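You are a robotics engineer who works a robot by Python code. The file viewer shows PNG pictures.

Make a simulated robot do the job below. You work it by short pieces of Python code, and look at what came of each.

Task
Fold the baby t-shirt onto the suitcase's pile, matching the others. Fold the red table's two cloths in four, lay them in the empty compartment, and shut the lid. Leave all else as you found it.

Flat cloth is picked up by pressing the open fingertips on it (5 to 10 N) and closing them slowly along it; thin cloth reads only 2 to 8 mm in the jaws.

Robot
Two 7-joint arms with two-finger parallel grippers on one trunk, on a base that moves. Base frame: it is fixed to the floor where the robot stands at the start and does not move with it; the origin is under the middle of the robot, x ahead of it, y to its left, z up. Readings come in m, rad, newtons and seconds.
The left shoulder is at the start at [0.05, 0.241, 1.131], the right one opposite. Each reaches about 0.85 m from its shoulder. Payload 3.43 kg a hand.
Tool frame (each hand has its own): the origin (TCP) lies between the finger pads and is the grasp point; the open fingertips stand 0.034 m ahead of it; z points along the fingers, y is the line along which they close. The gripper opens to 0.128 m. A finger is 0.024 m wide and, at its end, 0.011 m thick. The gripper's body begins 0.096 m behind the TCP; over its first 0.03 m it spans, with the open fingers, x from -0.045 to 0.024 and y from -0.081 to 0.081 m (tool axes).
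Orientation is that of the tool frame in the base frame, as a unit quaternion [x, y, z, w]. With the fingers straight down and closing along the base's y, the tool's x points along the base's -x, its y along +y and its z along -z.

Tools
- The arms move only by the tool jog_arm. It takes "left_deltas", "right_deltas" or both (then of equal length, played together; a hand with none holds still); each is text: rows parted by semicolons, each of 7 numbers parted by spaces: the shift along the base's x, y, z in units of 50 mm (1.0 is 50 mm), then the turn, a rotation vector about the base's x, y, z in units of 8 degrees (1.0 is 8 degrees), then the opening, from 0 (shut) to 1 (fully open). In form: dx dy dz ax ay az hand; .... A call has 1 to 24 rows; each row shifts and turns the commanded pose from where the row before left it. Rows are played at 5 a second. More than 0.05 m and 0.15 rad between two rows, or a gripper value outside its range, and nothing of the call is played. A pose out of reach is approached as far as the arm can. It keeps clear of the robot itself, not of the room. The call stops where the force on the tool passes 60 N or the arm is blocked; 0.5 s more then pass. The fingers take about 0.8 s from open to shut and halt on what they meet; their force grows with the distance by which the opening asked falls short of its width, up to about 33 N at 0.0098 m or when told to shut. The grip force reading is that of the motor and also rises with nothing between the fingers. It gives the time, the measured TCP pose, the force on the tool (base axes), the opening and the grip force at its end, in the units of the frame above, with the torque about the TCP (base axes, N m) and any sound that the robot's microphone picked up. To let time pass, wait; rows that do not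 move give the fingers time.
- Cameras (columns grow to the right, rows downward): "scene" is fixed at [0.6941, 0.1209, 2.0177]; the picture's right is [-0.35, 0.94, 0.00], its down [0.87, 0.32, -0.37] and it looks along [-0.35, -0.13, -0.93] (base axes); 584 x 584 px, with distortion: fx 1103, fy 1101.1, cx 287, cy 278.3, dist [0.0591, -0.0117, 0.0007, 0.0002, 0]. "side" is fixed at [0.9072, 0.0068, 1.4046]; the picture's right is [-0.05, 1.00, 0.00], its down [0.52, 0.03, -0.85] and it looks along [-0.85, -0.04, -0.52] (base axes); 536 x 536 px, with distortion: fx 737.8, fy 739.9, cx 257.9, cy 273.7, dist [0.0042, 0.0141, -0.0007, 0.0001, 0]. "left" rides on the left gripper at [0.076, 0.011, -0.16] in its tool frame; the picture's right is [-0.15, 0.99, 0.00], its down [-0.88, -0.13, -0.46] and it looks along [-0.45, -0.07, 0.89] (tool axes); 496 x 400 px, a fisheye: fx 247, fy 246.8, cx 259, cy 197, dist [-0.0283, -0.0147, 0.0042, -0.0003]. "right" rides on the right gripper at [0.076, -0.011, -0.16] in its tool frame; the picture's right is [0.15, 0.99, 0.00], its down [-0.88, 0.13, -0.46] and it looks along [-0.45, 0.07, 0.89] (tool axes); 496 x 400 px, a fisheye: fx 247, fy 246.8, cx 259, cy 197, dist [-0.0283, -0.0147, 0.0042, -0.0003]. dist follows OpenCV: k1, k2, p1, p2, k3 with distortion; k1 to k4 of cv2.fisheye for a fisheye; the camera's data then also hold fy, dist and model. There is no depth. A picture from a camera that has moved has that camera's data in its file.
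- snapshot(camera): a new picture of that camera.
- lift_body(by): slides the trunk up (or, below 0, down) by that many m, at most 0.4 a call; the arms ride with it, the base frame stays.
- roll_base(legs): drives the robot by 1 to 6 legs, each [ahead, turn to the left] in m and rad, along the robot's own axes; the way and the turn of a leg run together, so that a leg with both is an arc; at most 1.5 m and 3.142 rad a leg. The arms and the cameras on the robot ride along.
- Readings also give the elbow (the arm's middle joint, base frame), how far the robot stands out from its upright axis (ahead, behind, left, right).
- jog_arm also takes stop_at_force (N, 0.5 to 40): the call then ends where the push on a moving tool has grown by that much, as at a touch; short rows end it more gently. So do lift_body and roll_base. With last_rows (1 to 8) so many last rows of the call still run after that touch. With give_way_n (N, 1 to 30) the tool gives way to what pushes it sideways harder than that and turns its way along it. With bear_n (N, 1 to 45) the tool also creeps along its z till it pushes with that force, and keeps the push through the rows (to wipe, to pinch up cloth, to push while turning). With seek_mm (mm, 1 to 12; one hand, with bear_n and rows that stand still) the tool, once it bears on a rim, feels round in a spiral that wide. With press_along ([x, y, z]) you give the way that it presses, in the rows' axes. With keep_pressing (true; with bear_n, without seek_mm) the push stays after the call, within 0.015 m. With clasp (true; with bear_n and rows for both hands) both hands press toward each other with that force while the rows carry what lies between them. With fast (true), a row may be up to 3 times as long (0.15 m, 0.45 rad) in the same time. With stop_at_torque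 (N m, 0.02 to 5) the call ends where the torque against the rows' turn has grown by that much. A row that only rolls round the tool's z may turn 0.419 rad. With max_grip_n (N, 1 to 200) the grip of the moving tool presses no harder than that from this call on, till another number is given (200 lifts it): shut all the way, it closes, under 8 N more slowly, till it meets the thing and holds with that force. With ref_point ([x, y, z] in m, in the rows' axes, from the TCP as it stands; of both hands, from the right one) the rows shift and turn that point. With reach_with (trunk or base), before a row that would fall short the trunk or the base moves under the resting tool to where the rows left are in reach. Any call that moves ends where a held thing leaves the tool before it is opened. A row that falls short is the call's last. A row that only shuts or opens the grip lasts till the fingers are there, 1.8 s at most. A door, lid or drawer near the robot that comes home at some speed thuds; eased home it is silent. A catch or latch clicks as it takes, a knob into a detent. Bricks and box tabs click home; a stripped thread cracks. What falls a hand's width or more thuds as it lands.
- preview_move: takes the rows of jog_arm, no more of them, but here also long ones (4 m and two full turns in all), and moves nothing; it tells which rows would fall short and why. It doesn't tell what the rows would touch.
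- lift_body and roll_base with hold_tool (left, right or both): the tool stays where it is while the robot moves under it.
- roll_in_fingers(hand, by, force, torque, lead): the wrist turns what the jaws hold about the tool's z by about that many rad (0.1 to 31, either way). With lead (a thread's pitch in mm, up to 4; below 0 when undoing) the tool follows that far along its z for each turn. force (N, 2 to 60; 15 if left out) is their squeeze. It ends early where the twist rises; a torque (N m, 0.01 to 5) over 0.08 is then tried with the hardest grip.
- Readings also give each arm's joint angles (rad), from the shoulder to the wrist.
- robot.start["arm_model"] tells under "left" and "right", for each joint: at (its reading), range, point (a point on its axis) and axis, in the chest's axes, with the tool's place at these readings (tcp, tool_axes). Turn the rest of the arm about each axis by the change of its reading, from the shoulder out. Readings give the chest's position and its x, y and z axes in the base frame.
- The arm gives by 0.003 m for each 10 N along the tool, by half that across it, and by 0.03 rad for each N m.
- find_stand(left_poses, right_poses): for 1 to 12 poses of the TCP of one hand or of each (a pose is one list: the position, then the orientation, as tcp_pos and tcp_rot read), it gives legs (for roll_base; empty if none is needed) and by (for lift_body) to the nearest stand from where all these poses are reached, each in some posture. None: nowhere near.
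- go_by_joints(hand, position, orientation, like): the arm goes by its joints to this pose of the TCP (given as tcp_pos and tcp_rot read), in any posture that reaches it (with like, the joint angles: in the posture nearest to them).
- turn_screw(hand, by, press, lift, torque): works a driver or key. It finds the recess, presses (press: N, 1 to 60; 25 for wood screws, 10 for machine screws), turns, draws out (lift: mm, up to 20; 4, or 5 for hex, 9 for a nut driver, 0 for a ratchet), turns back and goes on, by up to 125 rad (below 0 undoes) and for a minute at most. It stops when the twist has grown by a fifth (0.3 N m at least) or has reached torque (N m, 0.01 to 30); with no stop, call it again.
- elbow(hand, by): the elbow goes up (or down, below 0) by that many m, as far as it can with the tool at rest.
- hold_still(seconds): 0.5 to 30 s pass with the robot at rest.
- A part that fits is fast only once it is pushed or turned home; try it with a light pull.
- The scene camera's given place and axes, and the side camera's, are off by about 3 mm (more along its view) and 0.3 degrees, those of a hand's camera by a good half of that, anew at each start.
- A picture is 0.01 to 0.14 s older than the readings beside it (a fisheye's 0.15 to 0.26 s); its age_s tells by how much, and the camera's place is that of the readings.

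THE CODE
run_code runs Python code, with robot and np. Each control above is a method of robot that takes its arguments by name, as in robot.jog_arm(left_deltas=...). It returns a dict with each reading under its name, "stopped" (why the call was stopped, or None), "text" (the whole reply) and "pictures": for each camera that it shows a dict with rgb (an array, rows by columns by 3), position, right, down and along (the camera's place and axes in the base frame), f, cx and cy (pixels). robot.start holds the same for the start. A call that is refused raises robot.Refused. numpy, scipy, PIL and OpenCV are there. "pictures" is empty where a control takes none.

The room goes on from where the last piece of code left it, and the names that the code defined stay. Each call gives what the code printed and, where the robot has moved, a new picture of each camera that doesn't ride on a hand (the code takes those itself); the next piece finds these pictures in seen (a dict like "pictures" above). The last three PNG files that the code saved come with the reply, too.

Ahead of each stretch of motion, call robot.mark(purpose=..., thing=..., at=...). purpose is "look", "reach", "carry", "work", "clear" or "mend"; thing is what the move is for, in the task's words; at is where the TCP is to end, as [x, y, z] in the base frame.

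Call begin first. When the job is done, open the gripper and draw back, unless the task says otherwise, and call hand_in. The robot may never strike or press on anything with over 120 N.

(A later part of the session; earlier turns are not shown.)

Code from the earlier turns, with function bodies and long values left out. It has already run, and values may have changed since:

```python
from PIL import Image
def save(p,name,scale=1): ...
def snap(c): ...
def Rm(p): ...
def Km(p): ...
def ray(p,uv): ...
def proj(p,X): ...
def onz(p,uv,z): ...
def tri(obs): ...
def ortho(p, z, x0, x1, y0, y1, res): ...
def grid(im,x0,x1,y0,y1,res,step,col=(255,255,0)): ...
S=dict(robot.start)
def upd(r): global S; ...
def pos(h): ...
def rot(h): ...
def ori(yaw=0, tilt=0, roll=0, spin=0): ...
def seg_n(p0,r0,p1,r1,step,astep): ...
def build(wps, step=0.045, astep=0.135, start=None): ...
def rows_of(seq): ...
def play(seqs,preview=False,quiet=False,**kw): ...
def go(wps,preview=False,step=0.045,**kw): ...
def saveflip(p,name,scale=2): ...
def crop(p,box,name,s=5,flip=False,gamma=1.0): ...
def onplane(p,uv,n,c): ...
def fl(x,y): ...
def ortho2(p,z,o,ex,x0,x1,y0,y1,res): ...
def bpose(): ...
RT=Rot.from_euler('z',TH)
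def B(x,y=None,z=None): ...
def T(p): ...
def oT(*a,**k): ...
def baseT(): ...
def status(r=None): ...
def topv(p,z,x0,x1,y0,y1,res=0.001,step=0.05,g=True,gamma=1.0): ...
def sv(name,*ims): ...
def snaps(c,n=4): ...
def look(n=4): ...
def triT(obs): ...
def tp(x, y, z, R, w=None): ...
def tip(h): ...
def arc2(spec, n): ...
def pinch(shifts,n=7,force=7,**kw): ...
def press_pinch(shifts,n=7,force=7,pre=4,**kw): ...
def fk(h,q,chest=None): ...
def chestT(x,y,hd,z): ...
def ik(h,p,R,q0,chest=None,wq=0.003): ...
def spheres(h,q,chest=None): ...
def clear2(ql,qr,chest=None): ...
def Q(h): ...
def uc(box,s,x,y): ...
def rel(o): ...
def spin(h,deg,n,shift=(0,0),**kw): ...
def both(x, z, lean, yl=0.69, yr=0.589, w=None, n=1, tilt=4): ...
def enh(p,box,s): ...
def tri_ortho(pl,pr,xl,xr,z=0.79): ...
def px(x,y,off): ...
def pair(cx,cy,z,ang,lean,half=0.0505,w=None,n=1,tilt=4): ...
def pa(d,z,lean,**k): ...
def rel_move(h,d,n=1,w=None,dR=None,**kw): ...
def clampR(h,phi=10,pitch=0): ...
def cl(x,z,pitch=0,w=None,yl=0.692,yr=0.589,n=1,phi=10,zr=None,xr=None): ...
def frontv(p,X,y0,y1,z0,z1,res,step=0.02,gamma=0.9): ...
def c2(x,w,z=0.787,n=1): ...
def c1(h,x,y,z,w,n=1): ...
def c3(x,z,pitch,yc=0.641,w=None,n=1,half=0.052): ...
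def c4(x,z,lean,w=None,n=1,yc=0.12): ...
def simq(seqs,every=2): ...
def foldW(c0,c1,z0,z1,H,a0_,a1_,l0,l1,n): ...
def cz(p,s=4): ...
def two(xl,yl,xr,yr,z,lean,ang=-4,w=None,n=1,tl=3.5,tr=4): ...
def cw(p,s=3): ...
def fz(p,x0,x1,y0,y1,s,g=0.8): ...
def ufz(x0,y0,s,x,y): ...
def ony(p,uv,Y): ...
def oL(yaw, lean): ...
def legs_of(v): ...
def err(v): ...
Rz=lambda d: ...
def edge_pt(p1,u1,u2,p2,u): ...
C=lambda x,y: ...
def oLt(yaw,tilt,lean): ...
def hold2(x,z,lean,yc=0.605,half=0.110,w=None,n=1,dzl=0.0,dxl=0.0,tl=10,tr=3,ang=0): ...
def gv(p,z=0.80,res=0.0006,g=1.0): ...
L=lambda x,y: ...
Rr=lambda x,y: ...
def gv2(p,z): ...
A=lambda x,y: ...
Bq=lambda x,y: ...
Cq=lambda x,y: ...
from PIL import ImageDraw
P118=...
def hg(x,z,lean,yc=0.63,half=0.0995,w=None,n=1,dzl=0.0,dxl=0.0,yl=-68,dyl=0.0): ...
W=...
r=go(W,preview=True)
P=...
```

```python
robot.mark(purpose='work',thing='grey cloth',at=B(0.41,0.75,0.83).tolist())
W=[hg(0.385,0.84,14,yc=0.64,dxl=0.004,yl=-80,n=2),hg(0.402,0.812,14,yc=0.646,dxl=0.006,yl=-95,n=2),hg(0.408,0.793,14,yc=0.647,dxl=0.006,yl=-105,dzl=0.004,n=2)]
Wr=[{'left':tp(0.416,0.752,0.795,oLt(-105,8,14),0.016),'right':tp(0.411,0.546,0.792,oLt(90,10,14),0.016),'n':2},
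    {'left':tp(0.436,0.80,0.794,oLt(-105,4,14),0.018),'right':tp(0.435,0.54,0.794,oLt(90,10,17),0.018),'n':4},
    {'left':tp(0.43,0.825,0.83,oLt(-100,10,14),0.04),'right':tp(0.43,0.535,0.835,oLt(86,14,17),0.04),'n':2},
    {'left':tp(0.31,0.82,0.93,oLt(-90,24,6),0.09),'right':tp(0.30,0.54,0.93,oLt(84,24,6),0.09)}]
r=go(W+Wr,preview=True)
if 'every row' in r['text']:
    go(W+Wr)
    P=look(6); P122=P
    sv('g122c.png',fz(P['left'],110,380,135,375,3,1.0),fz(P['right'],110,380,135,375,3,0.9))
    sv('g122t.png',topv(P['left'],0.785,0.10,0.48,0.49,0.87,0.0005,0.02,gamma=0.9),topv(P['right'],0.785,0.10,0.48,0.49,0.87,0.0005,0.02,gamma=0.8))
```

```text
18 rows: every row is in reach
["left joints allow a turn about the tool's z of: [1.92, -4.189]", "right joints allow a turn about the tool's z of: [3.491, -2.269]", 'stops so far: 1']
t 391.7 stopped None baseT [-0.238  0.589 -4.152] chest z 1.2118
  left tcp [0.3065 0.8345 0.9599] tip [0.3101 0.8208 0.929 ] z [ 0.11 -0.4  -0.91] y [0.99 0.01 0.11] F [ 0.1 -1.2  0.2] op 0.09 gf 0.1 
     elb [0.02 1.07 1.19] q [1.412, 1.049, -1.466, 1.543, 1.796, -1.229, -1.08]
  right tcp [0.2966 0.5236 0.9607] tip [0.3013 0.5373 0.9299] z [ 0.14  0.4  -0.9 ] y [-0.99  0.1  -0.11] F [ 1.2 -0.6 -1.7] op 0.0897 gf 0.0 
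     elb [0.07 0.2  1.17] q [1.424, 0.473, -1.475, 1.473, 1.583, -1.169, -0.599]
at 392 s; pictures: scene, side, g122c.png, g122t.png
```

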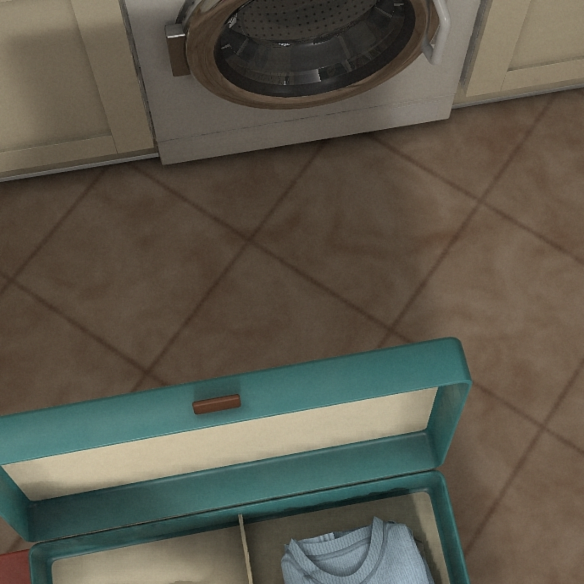

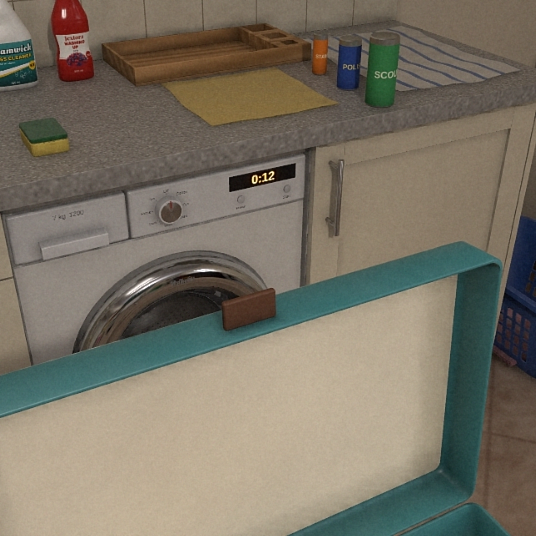

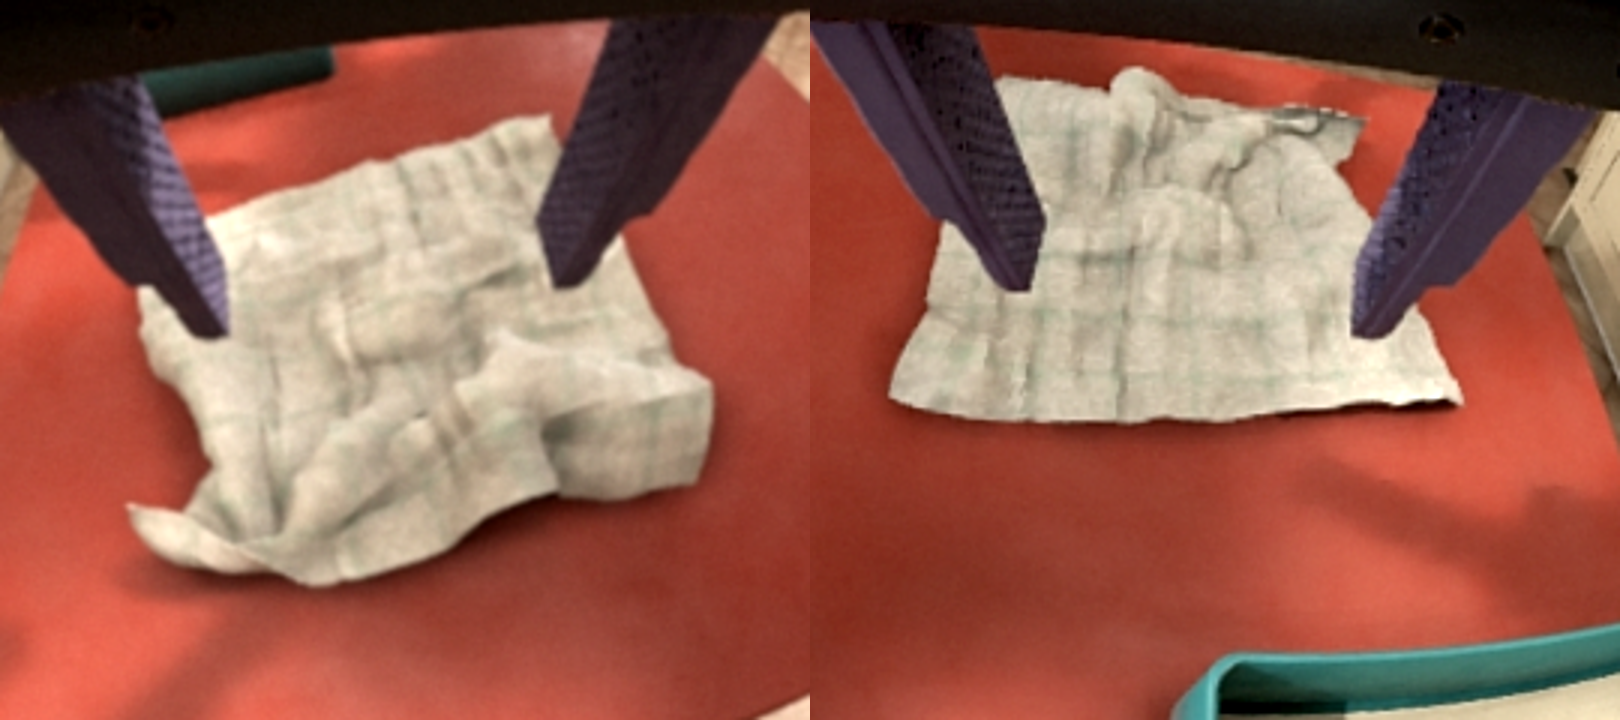

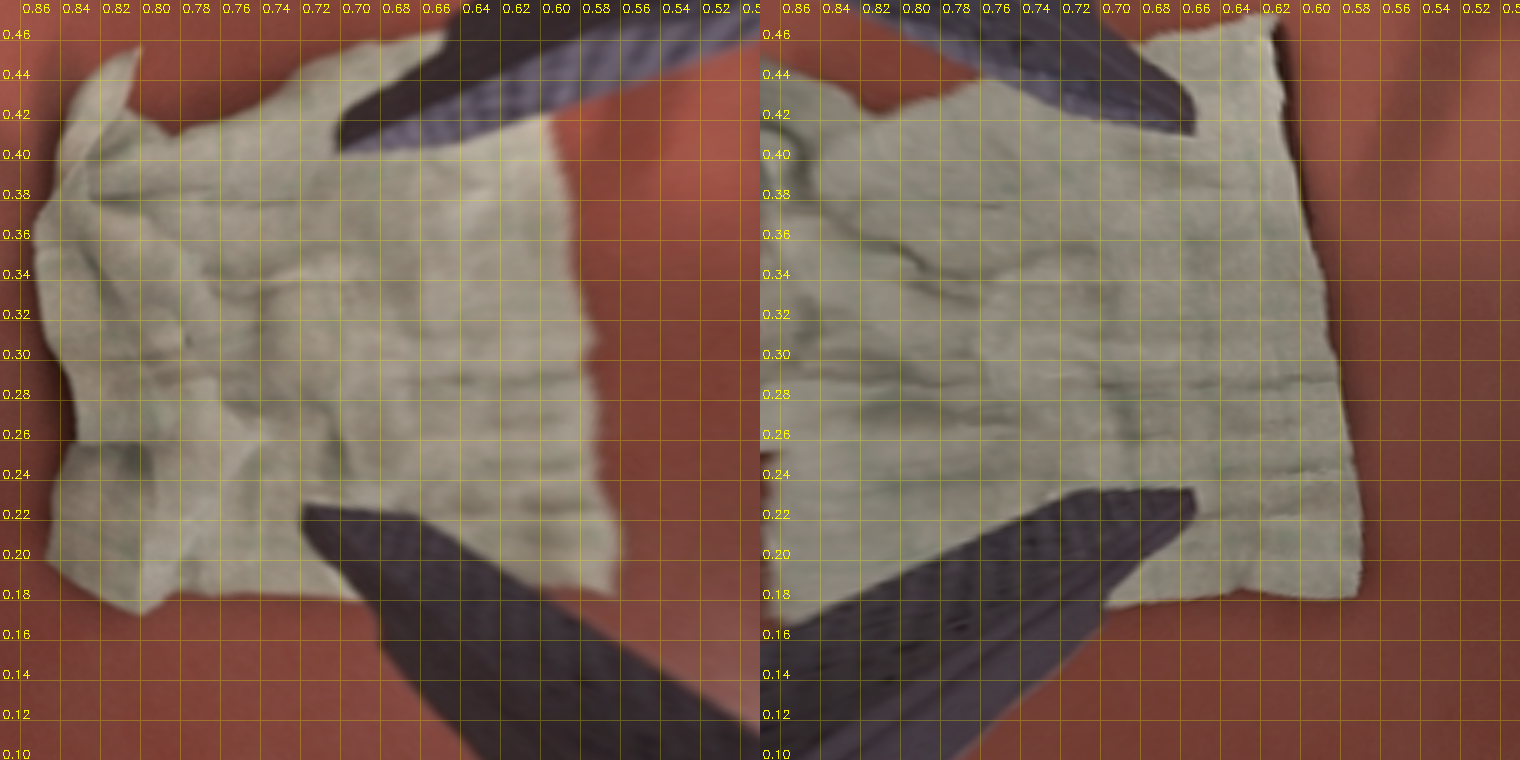

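```python
P=look(8); P122=P
sv('g123l.png',fz(P['left'],140,360,230,340,6,1.1)); sv('g123r.png',fz(P['right'],160,310,148,208,9,1.0))
```

```text
at 392 s; pictures: g123l.png, g123r.png
```

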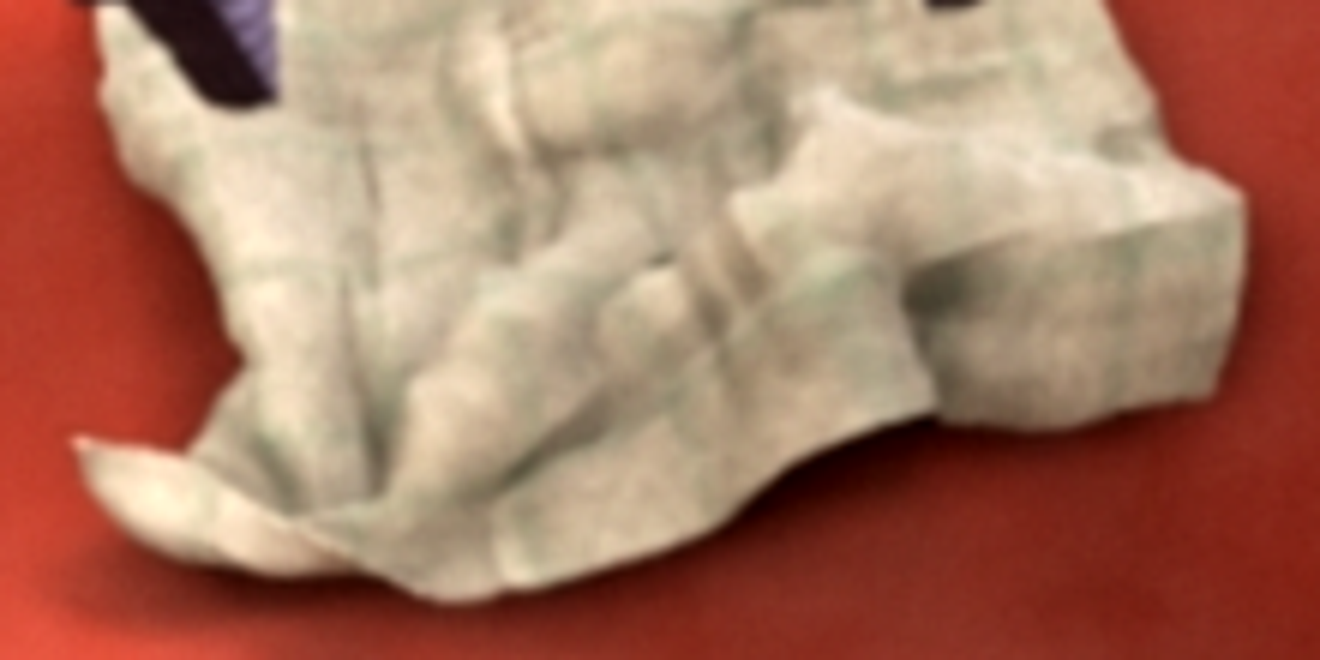

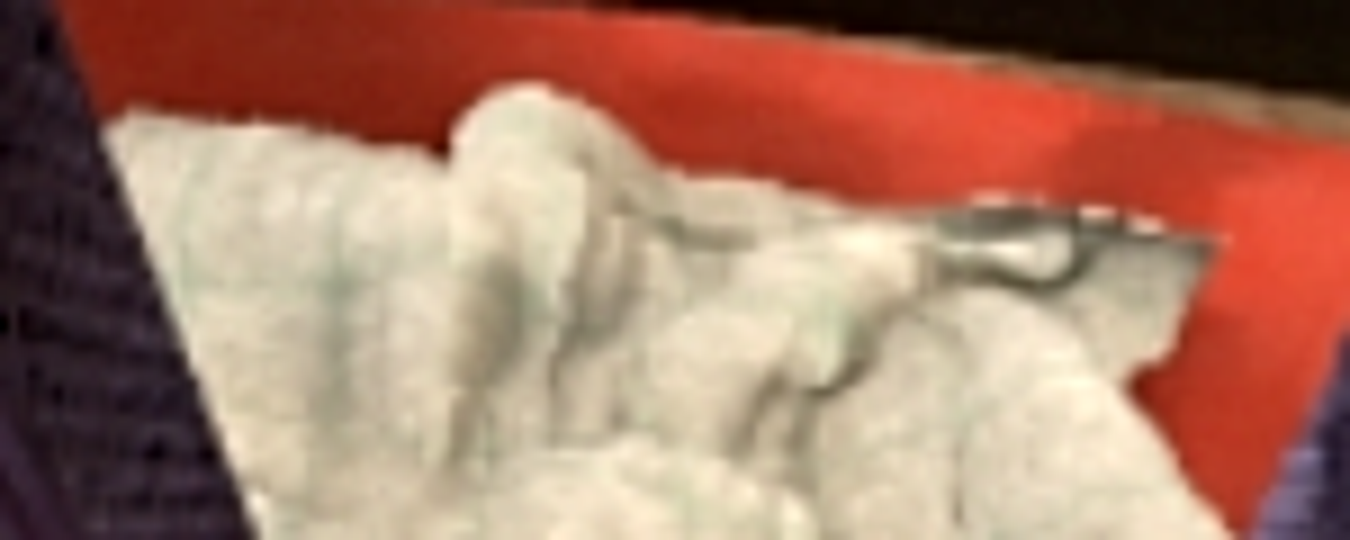

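```python
L=lambda x,y: ufz(140,230,6,x,y); Rr=lambda x,y: ufz(160,148,9,x,y)
for n,a,b in [('far tip',(75,440),(1222,238)),('far edge pt',(190,455),(1168,350)),('far notch',(245,368),(1125,380)),('wall top',(300,520),(985,205)),('hump',(925,412),(530,88)),('near peak',(1240,198),(130,112)),('ridge peak',(825,95),(460,480)),('near corner?',(1213,395),(130,112))]:
    print(n,triT([(P['left'],L(*a)),(P['right'],Rr(*b))]))
for n,a in [('near corner',(1213,395)),('edge',(1040,430)),('edge2',(720,525)),('edge3',(450,602)),('far wall base',(250,572))]:
    print(n,[T(onz(P['left'],[L(*a)],z)[0]).round(3) for z in (0.782,0.795,0.81)])
print(T(P['left']['position']),T(P['right']['position']))
```

```text
far tip (array([0.4362, 0.8227, 0.8235]), [[0.1, 0.0], [0.1, -0.0]])
far edge pt (array([0.4256, 0.8125, 0.7951]), [[2.9, 0.4], [1.9, -0.3]])
far notch (array([0.4113, 0.7928, 0.7981]), [[3.0, 0.3], [2.0, -0.2]])
wall top (array([0.3868, 0.8416, 0.8108]), [[-2.8, -0.1], [-1.6, 0.1]])
hump (array([0.2691, 0.847 , 0.8184]), [[2.7, -0.7], [1.5, 0.4]])
near peak (array([0.1848, 0.8167, 0.8135]), [[-1.0, 0.5], [-0.6, -0.3]])
ridge peak (array([0.2667, 0.7396, 0.7863]), [[3.3, -0.8], [2.6, 0.7]])
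near corner? (array([0.1882, 0.8479, 0.7909]), [[-8.7, 4.4], [-5.2, -2.4]])
near corner [array([0.198, 0.846, 0.782]), array([0.203, 0.851, 0.795]), array([0.208, 0.858, 0.81 ])]
edge [array([0.238, 0.842, 0.782]), array([0.241, 0.847, 0.795]), array([0.244, 0.854, 0.81 ])]
edge2 [array([0.309, 0.845, 0.782]), array([0.308, 0.851, 0.795]), array([0.308, 0.857, 0.81 ])]
edge3 [array([0.367, 0.852, 0.782]), array([0.365, 0.857, 0.795]), array([0.361, 0.863, 0.81 ])]
far wall base [array([0.412, 0.839, 0.782]), array([0.407, 0.845, 0.795]), array([0.402, 0.851, 0.81 ])]
[0.3035 0.9693 1.0761] [0.2811 0.3897 1.0745]
at 392 s; pictures: none, as the robot has not moved
```

```python
robot.mark(purpose='reach',thing='grey cloth',at=B(0.208,0.798,0.85).tolist())
r=upd(robot.roll_base(legs=[[0.085,0.17]])); print(r['stopped']); status()
W=[{'left':tp(0.41,0.87,0.90,oT(-55,14),0.05),'right':tp(0.25,0.68,0.90,oT(45,10),0.07),'n':5},
   {'left':tp(0.416,0.834,0.85,oT(-21,6),0.036),'right':tp(0.208,0.798,0.83,oT(-15,0),0.068),'n':6}]
print(simq(build(W),every=2)); r=go(W,preview=True)
```

```text
None
t 393.0 stopped None baseT [-0.16   0.589  5.188] chest z 1.2119
  left tcp [0.3389 0.9232 0.9601] tip [0.3447 0.9103 0.9292] z [ 0.17 -0.38 -0.91] y [0.98 0.17 0.11] F [ 1.5 -0.8 -0.1] op 0.09 gf 0.0 
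     elb [0.01 1.11 1.19] q [1.414, 1.047, -1.464, 1.539, 1.799, -1.232, -1.084]
  right tcp [0.3812 0.6151 0.9603] tip [0.3836 0.6294 0.9295] z [ 0.07  0.42 -0.9 ] y [-0.99 -0.06 -0.11] F [ 2.2 -2.7 -1.7] op 0.0897 gf 0.1 
     elb [0.21 0.26 1.17] q [1.424, 0.471, -1.473, 1.468, 1.587, -1.173, -0.604]
[(1, 0.244, np.float64(0.0)), (3, 0.219, np.float64(0.0)), (5, 0.186, np.float64(0.0)), (7, 0.153, np.float64(0.0)), (9, 0.114, np.float64(0.0)), (11, 0.088, np.float64(0.0)), (13, 0.071, np.float64(0.0)), (15, 0.032, np.float64(0.0)), (15, 0.032, np.float64(0.0))]
15 rows: right hand would fall short: row 15 (row 15: the arm would meet the robot's body; short by 0.009 m and 0.07 rad; no clear posture reaches the last pose from here; it does with the tool turned by [-0.122, -0.227, 0.0] rad about the base axes; with reach_with the robot looks for a place from which the rows are in reach)
at 393 s; pictures: scene, side
```

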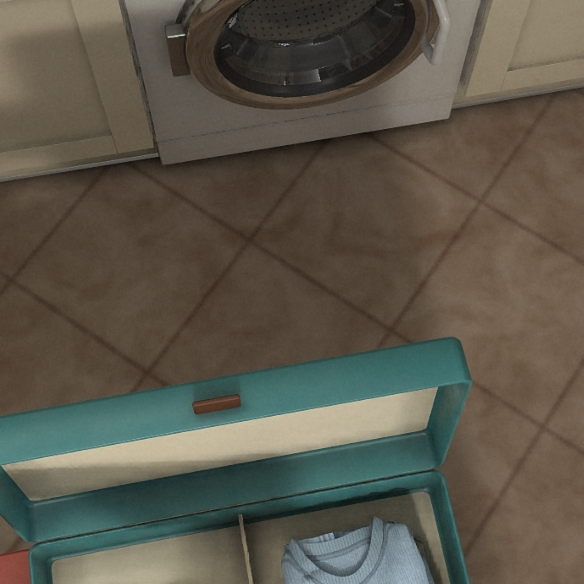

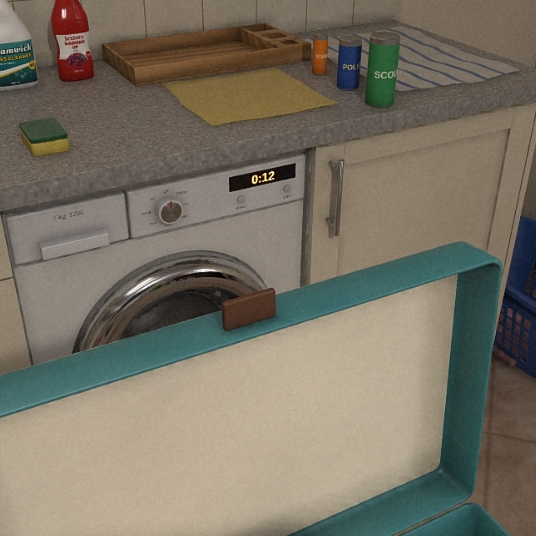

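```python
RW=oT(-21,6)
W=[{'left':tp(0.395,0.865,0.885,oT(-45,12),0.05),'right':tp(0.345,0.635,0.86,oT(92,10),0.11),'n':4},
   {'left':tp(0.420,0.834,0.842,RW,0.032),'right':tp(0.33,0.635,0.80,oT(90,0),0.11),'n':4}]
print(simq(build(W),every=2)); r=go(W,preview=True)
if 'every row' in r['text']:
    go(W); P124=look(6)
    im=Image.fromarray(fz(P124['left'],165,325,150,330,5,1.1)); dr=ImageDraw.Draw(im)
    for X in [(0.4362,0.8227,0.8235),(0.3868,0.8416,0.8108)]:
        uv=proj(P124['left'],B(*X)[None])[0]; x=(495-uv[0]-165+0.5)*5; y=(399-uv[1]-150+0.5)*5; dr.ellipse([x-3,y-3,x+3,y+3],fill='blue')
    im.save('g124.png')
    sv('g124t.png',topv(P124['right'],0.782,0.14,0.50,0.54,0.78,0.0005,0.02,gamma=0.8))
```

```text
[(1, 0.247, np.float64(0.0)), (3, 0.223, np.float64(0.0)), (5, 0.16, np.float64(0.0)), (7, 0.117, np.float64(0.0)), (9, 0.08, np.float64(0.0)), (9, 0.08, np.float64(0.0))]
9 rows: every row is in reach
["left joints allow a turn about the tool's z of: [3.142, -2.793]", "right joints allow a turn about the tool's z of: [3.316, -2.618]", 'stops so far: 1']
t 395.4 stopped None baseT [-0.16   0.589  5.302] chest z 1.2113
  left tcp [0.4166 0.835  0.8763] tip [0.4198 0.8337 0.8425] z [ 0.1  -0.04 -0.99] y [ 0.36  0.93 -0.  ] F [ 1.2 -0.6 -0.7] op 0.0321 gf 0.0 
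     elb [0.14 0.99 1.17] q [1.417, 0.483, -1.639, 1.145, 1.484, -1.286, 0.216]
  right tcp [0.3301 0.635  0.8342] tip [0.33   0.635  0.8002] z [-0. -0. -1.] y [-1. -0.  0.] F [ 1.8 -1.3 -1.6] op 0.1097 gf 0.1 
     elb [0.22 0.37 1.14] q [1.358, 0.122, -1.724, 1.234, 1.428, -1.337, -0.332]
at 395 s; pictures: scene, side, g124.png, g124t.png
```

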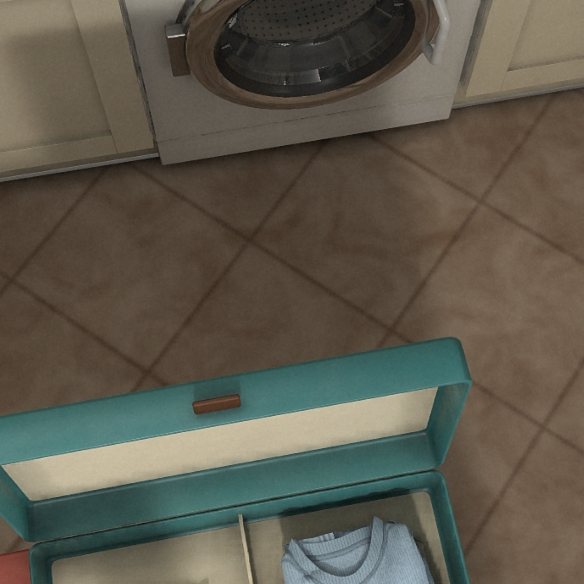

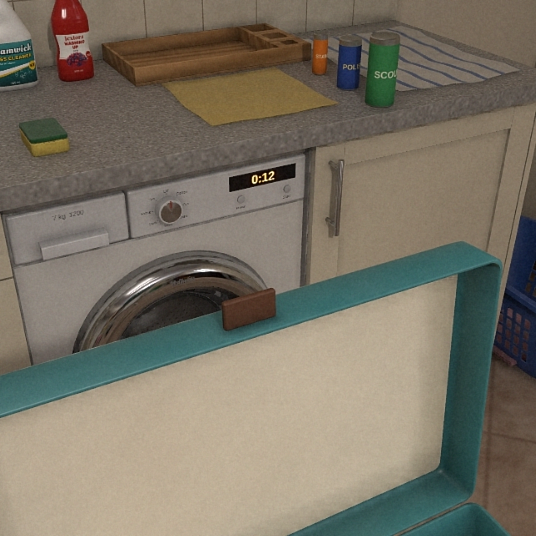

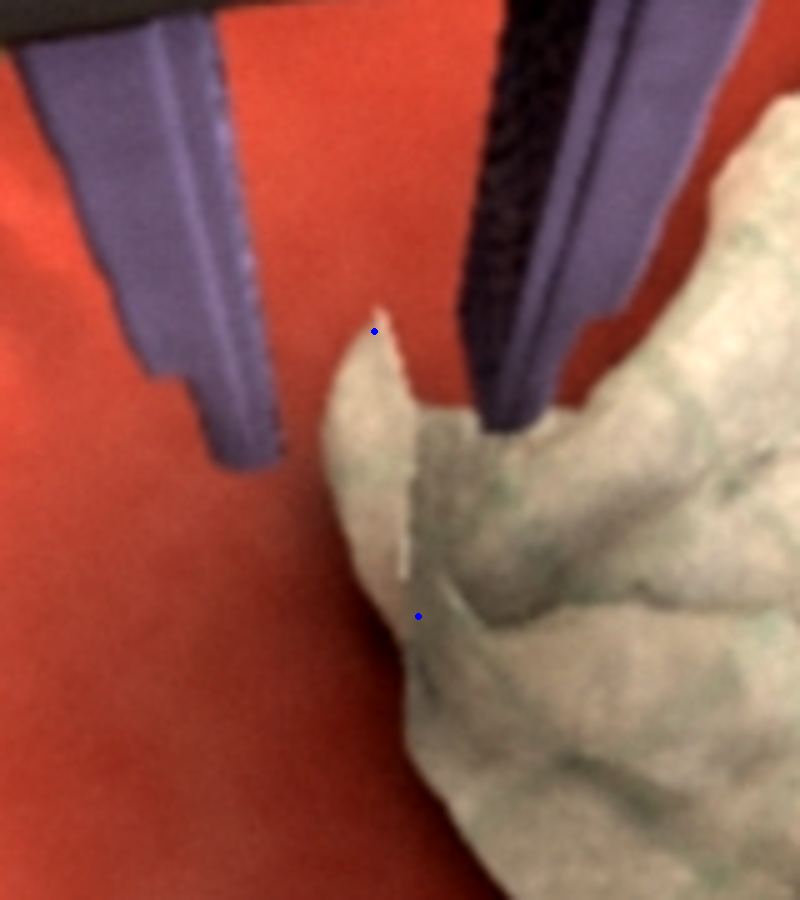

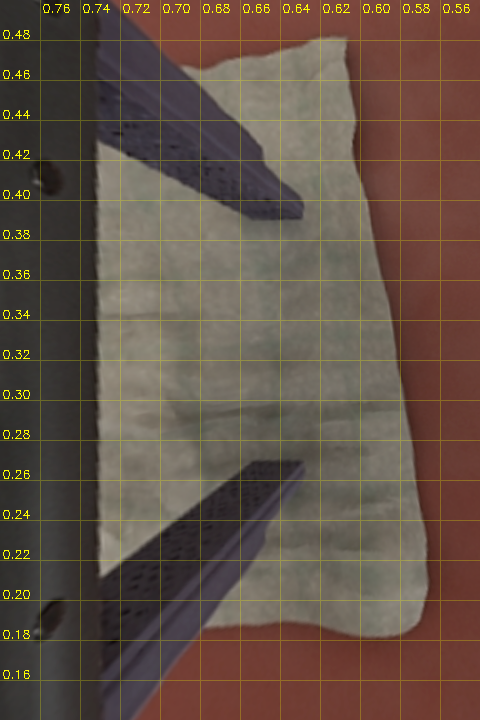

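```python
robot.mark(purpose='work',thing='grey cloth',at=B(0.33,0.52,0.816).tolist())
go([{'left':tp(0.4245,0.833,0.802,RW,0.032),'right':tp(0.33,0.635,0.784,oT(90,0),0.11),'n':3},{'left':tp(0.4235,0.830,0.802,RW,0.0),'n':3},{'left':(None,None,0.0),'n':2}])
if S['left_opening']>0.0008:
    go([{'right':(None,None,None),'n':4}],bear_n=7,quiet=True)
    pr_=pos('right')
    W=[{'left':tp(0.428,0.754,0.795,oT(-3,6)),'right':(pr_+RT.apply([0,-0.113,0]),None,None),'n':9}]
    go(W)
P=look(4); P125=P
sv('g125c.png',fz(P['left'],130,400,135,395,3,1.0),fz(P['right'],110,380,135,395,3,0.9))
sv('g125t.png',topv(P['left'],0.785,0.12,0.50,0.42,0.82,0.0005,0.02,gamma=0.9),topv(P['right'],0.785,0.12,0.50,0.42,0.82,0.0005,0.02,gamma=0.8))
```

```text
["left joints allow a turn about the tool's z of: [3.142, -2.793]", "right joints allow a turn about the tool's z of: [3.316, -2.618]", 'stops so far: 1']
t 397.7 stopped None baseT [-0.16   0.589  5.302] chest z 1.2113
  left tcp [0.4188 0.8311 0.8358] tip [0.4222 0.8299 0.802 ] z [ 0.1  -0.04 -0.99] y [0.36 0.93 0.  ] F [ 1.3 -0.1 -0.4] op 0.0018 gf 33.0 
     elb [0.14 0.98 1.14] q [1.346, 0.443, -1.644, 1.075, 1.445, -1.222, 0.197]
  right tcp [0.3303 0.6348 0.8181] tip [0.3302 0.6348 0.7841] z [-0. -0. -1.] y [-1. -0.  0.] F [ 1.6 -1.4 -0.8] op 0.1097 gf 0.1 
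     elb [0.21 0.37 1.13] q [1.33, 0.112, -1.733, 1.206, 1.408, -1.312, -0.344]
["right joints allow a turn about the tool's z of: [3.84, -2.618]", 'stops so far: 1']
["left joints allow a turn about the tool's z of: [3.491, -2.443]", "right joints allow a turn about the tool's z of: [3.491, -2.618]", 'stops so far: 1']
t 400.9 stopped None baseT [-0.16   0.589  5.302] chest z 1.2128
  left tcp [0.425 0.753 0.829] tip [0.4284 0.7527 0.7952] z [ 0.1  -0.01 -0.99] y [ 0.05  1.   -0.  ] F [-1.  -1.5  0.7] op 0.0018 gf 32.8 
     elb [0.16 0.92 1.14] q [1.337, 0.237, -1.667, 0.967, 1.407, -1.234, 0.627]
  right tcp [0.331  0.5235 0.8152] tip [0.3311 0.5237 0.7812] z [ 0.    0.01 -1.  ] y [-1. -0. -0.] F [3.1 5.2 8.7] op 0.1096 gf 0.0 
     elb [0.2  0.27 1.14] q [1.333, 0.449, -1.749, 1.482, 1.379, -1.269, -0.4]
at 401 s; pictures: scene, side, g125c.png, g125t.png
```

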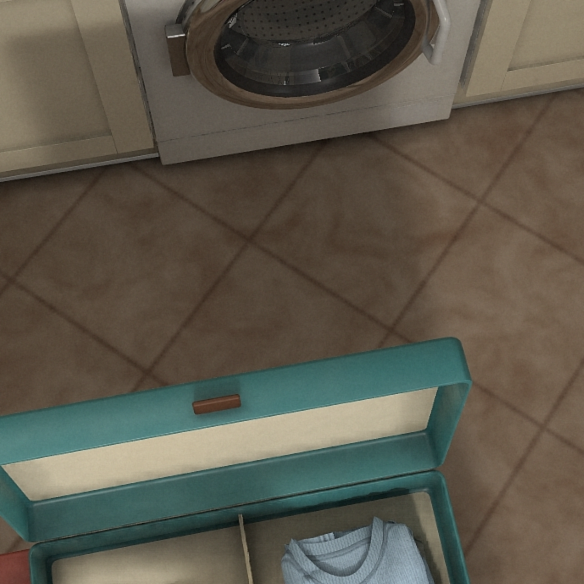

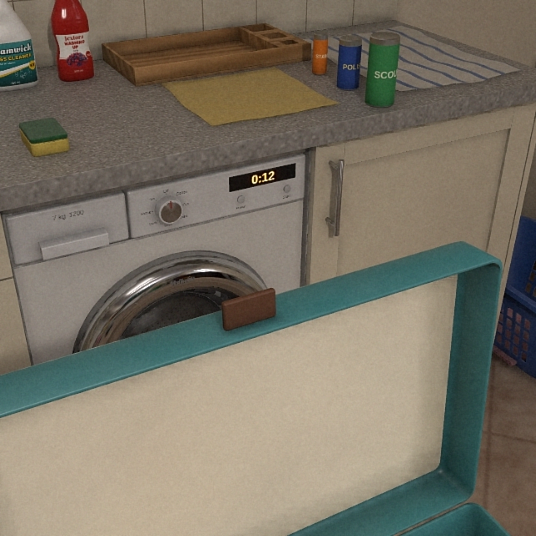

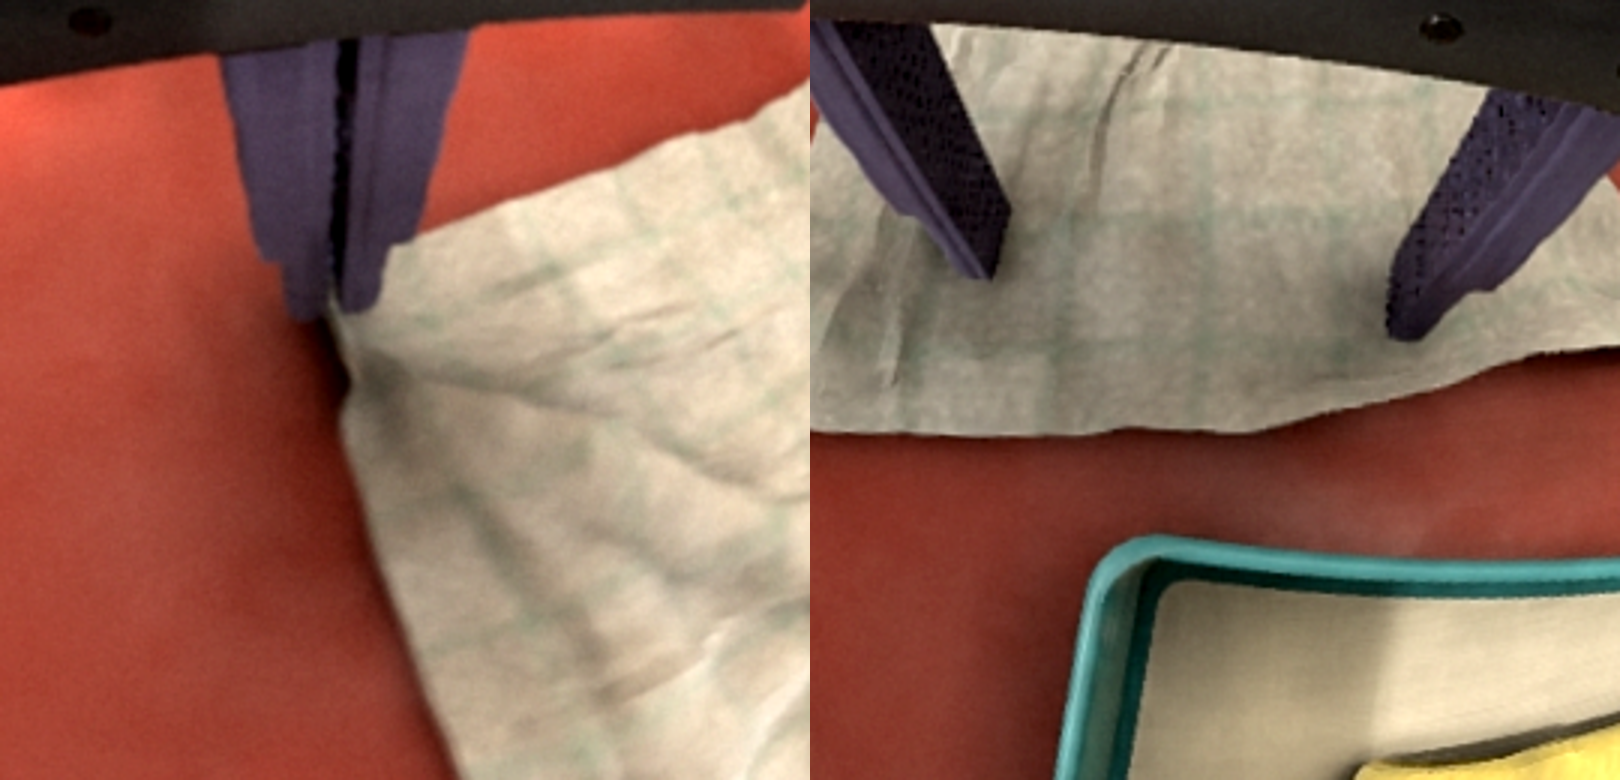

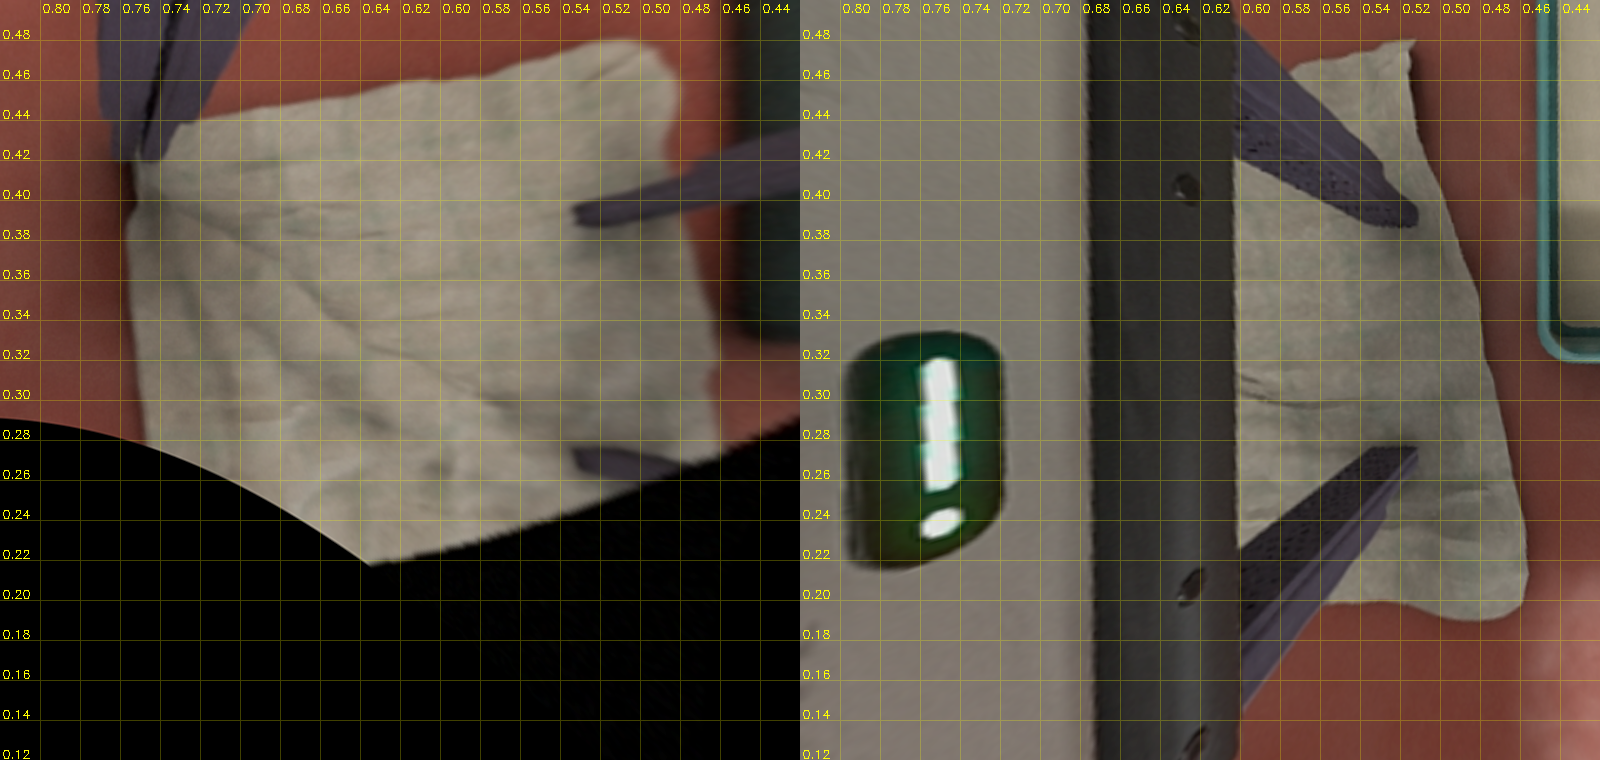

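```python
robot.mark(purpose='reach',thing='grey cloth',at=B(0.21,0.69,0.87).tolist())
W=[{'right':tp(0.325,0.527,0.81,oT(88,0),0.11),'n':2},{'right':tp(0.25,0.60,0.86,oT(45,0),0.085),'n':4},{'right':tp(0.212,0.688,0.845,oT(-5,0),0.068),'n':5}]
print(simq(build(W),every=2)); r=go(W,preview=True)
if 'every row' in r['text']:
    go(W); P=look(6); P126=P
    sv('g126c.png',fz(P['right'],130,350,150,350,5,1.0))
    sv('g126t.png',topv(P['right'],0.783,0.14,0.34,0.60,0.80,0.0003,0.01,gamma=0.9),topv(P['right'],0.805,0.14,0.34,0.60,0.80,0.0003,0.01,gamma=0.9))
```

```text
[(1, 0.107, np.float64(0.0)), (3, 0.105, np.float64(0.0)), (5, 0.103, np.float64(0.0)), (7, 0.108, np.float64(0.0)), (9, 0.096, np.float64(0.0)), (11, 0.079, np.float64(0.0)), (13, 0.064, np.float64(0.0)), (15, 0.054, np.float64(0.0)), (15, 0.054, np.float64(0.0))]
15 rows: every row is in reach
["right joints allow a turn about the tool's z of: [1.571, -4.712]", 'stops so far: 1']
t 404.4 stopped None baseT [-0.16   0.589  5.302] chest z 1.2109
  left tcp [0.4254 0.7539 0.8289] tip [0.4289 0.7537 0.7951] z [ 0.1  -0.01 -0.99] y [ 0.05  1.   -0.  ] F [-0.3  0.4 -0.2] op 0.0018 gf 32.9 
     elb [0.16 0.92 1.14] q [1.34, 0.241, -1.667, 0.974, 1.407, -1.237, 0.628]
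  right tcp [0.2111 0.6855 0.875 ] tip [0.2109 0.6855 0.841 ] z [-0.01 -0.   -1.  ] y [ 0.09  1.   -0.  ] F [ 4.  -1.1  0.7] op 0.0677 gf 0.2 
     elb [0.21 0.39 1.13] q [1.323, 0.061, -1.623, 1.592, 1.328, -1.51, 1.733]
at 404 s; pictures: scene, side, g126c.png, g126t.png
```

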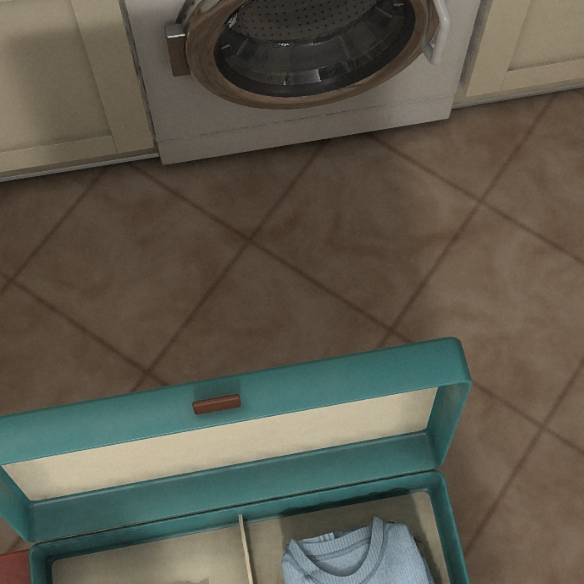

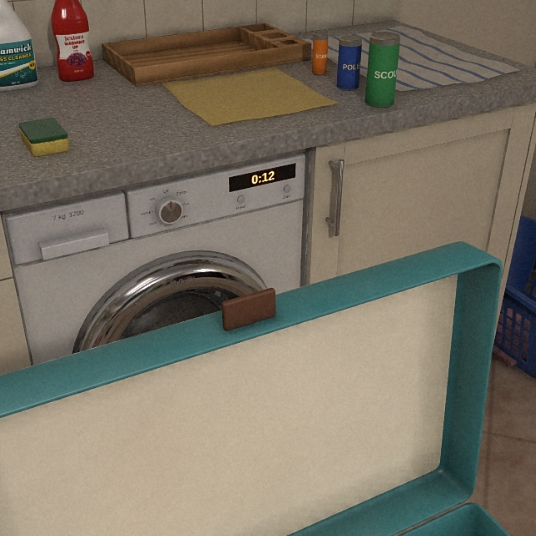

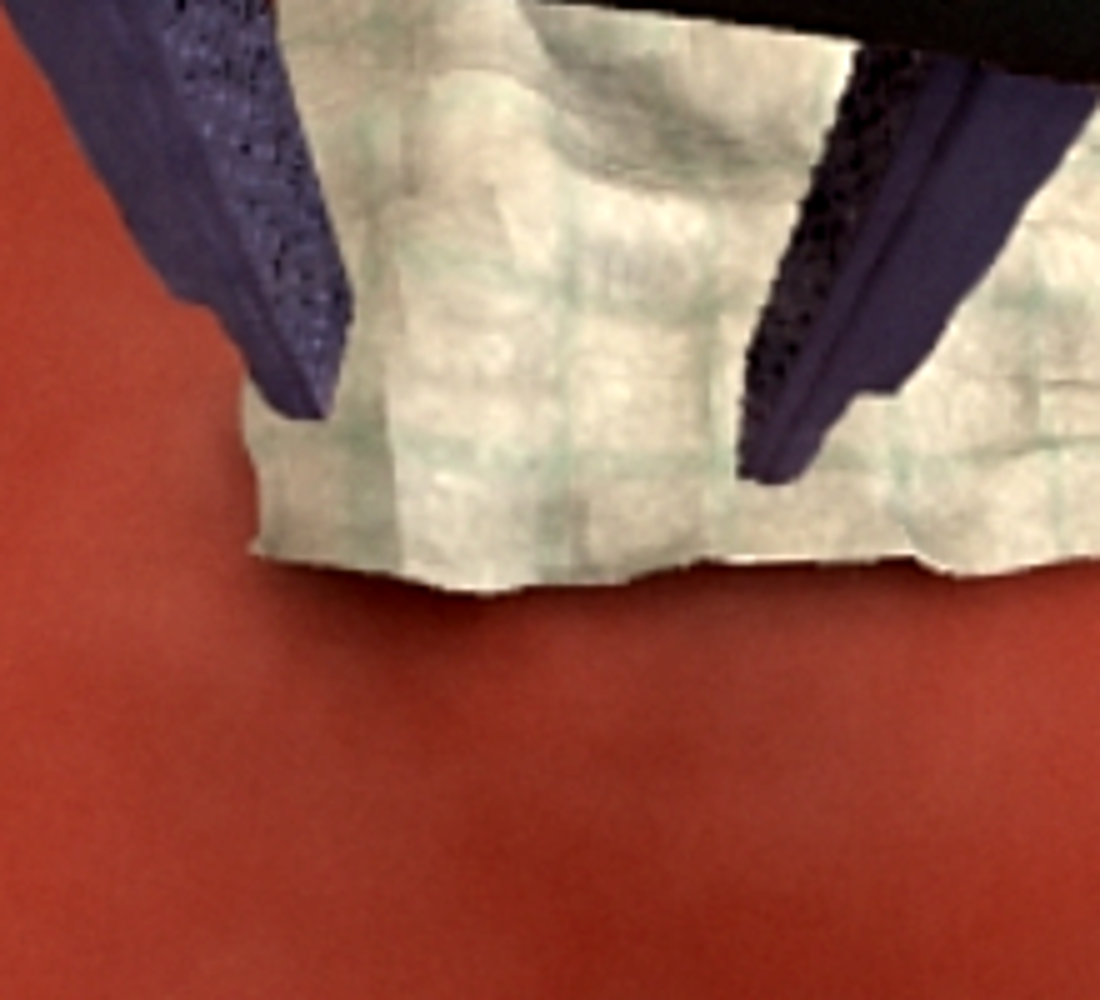

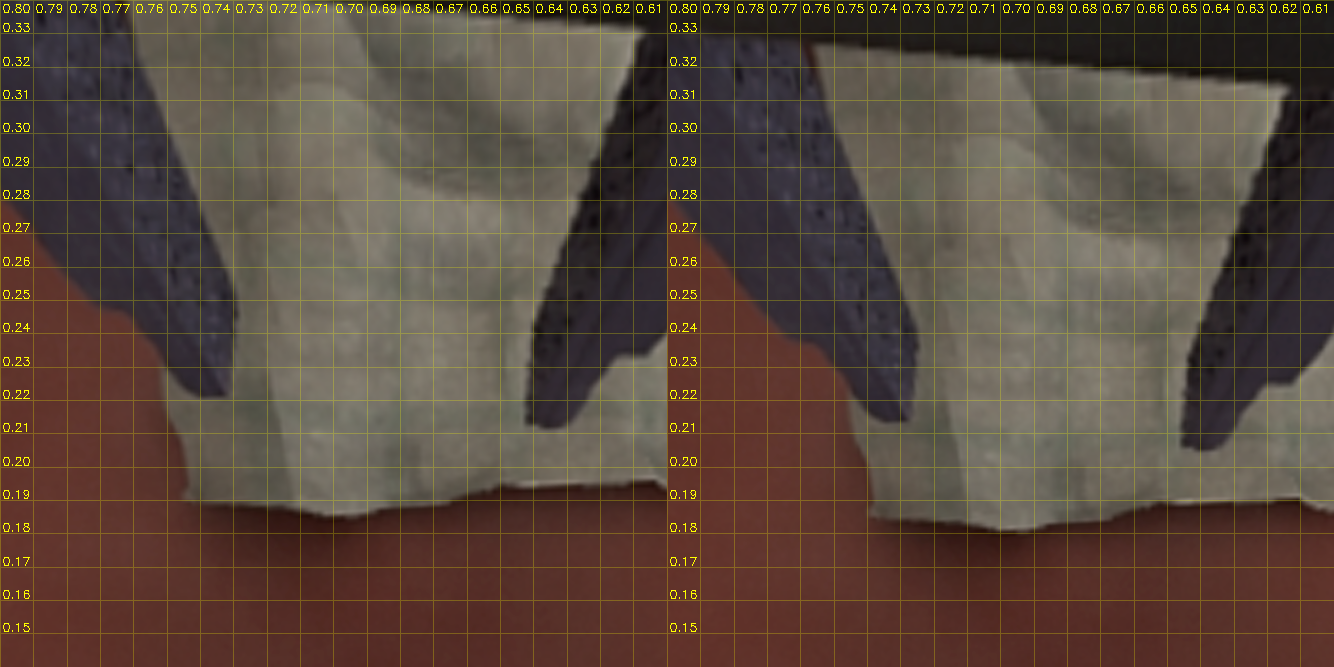

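```python
robot.mark(purpose='work',thing='grey cloth',at=B(0.206,0.72,0.816).tolist())
W=[{'right':tp(0.2065,0.727,0.812,oT(3,0),0.032),'n':3},{'right':tp(0.2065,0.7275,0.7838,oT(3,0),0.032),'n':3}]
r=go(W,preview=True)
if 'every row' in r['text']:
    go(W,quiet=True)
    press_pinch({'right':(0,-0.005)},n=6,force=8,pre=4)
    P=look(4)
    sv('g127c.png',fz(P['right'],165,335,150,300,6,1.0))
```

```text
6 rows: every row is in reach
["right joints allow a turn about the tool's z of: [1.92, -4.538]", 'stops so far: 1']
["right joints allow a turn about the tool's z of: [1.92, -4.538]", 'stops so far: 1']
t 410.2 stopped None baseT [-0.16   0.589  5.302] chest z 1.212
  left tcp [0.425  0.754  0.8292] tip [0.4285 0.7538 0.7954] z [ 0.1  -0.01 -0.99] y [ 0.05  1.   -0.  ] F [-0.3  0.2 -0.5] op 0.0018 gf 32.9 
     elb [0.16 0.92 1.14] q [1.339, 0.239, -1.667, 0.97, 1.405, -1.236, 0.627]
  right tcp [0.2063 0.7255 0.8153] tip [0.2063 0.7256 0.7813] z [ 0.  0. -1.] y [-0.06  1.    0.  ] F [4.7 3.2 9.3] op 0.0019 gf 32.8 
     elb [0.2  0.43 1.11] q [1.232, -0.087, -1.712, 1.374, 1.255, -1.4, 1.546]
at 410 s; pictures: scene, side, g127c.png
```

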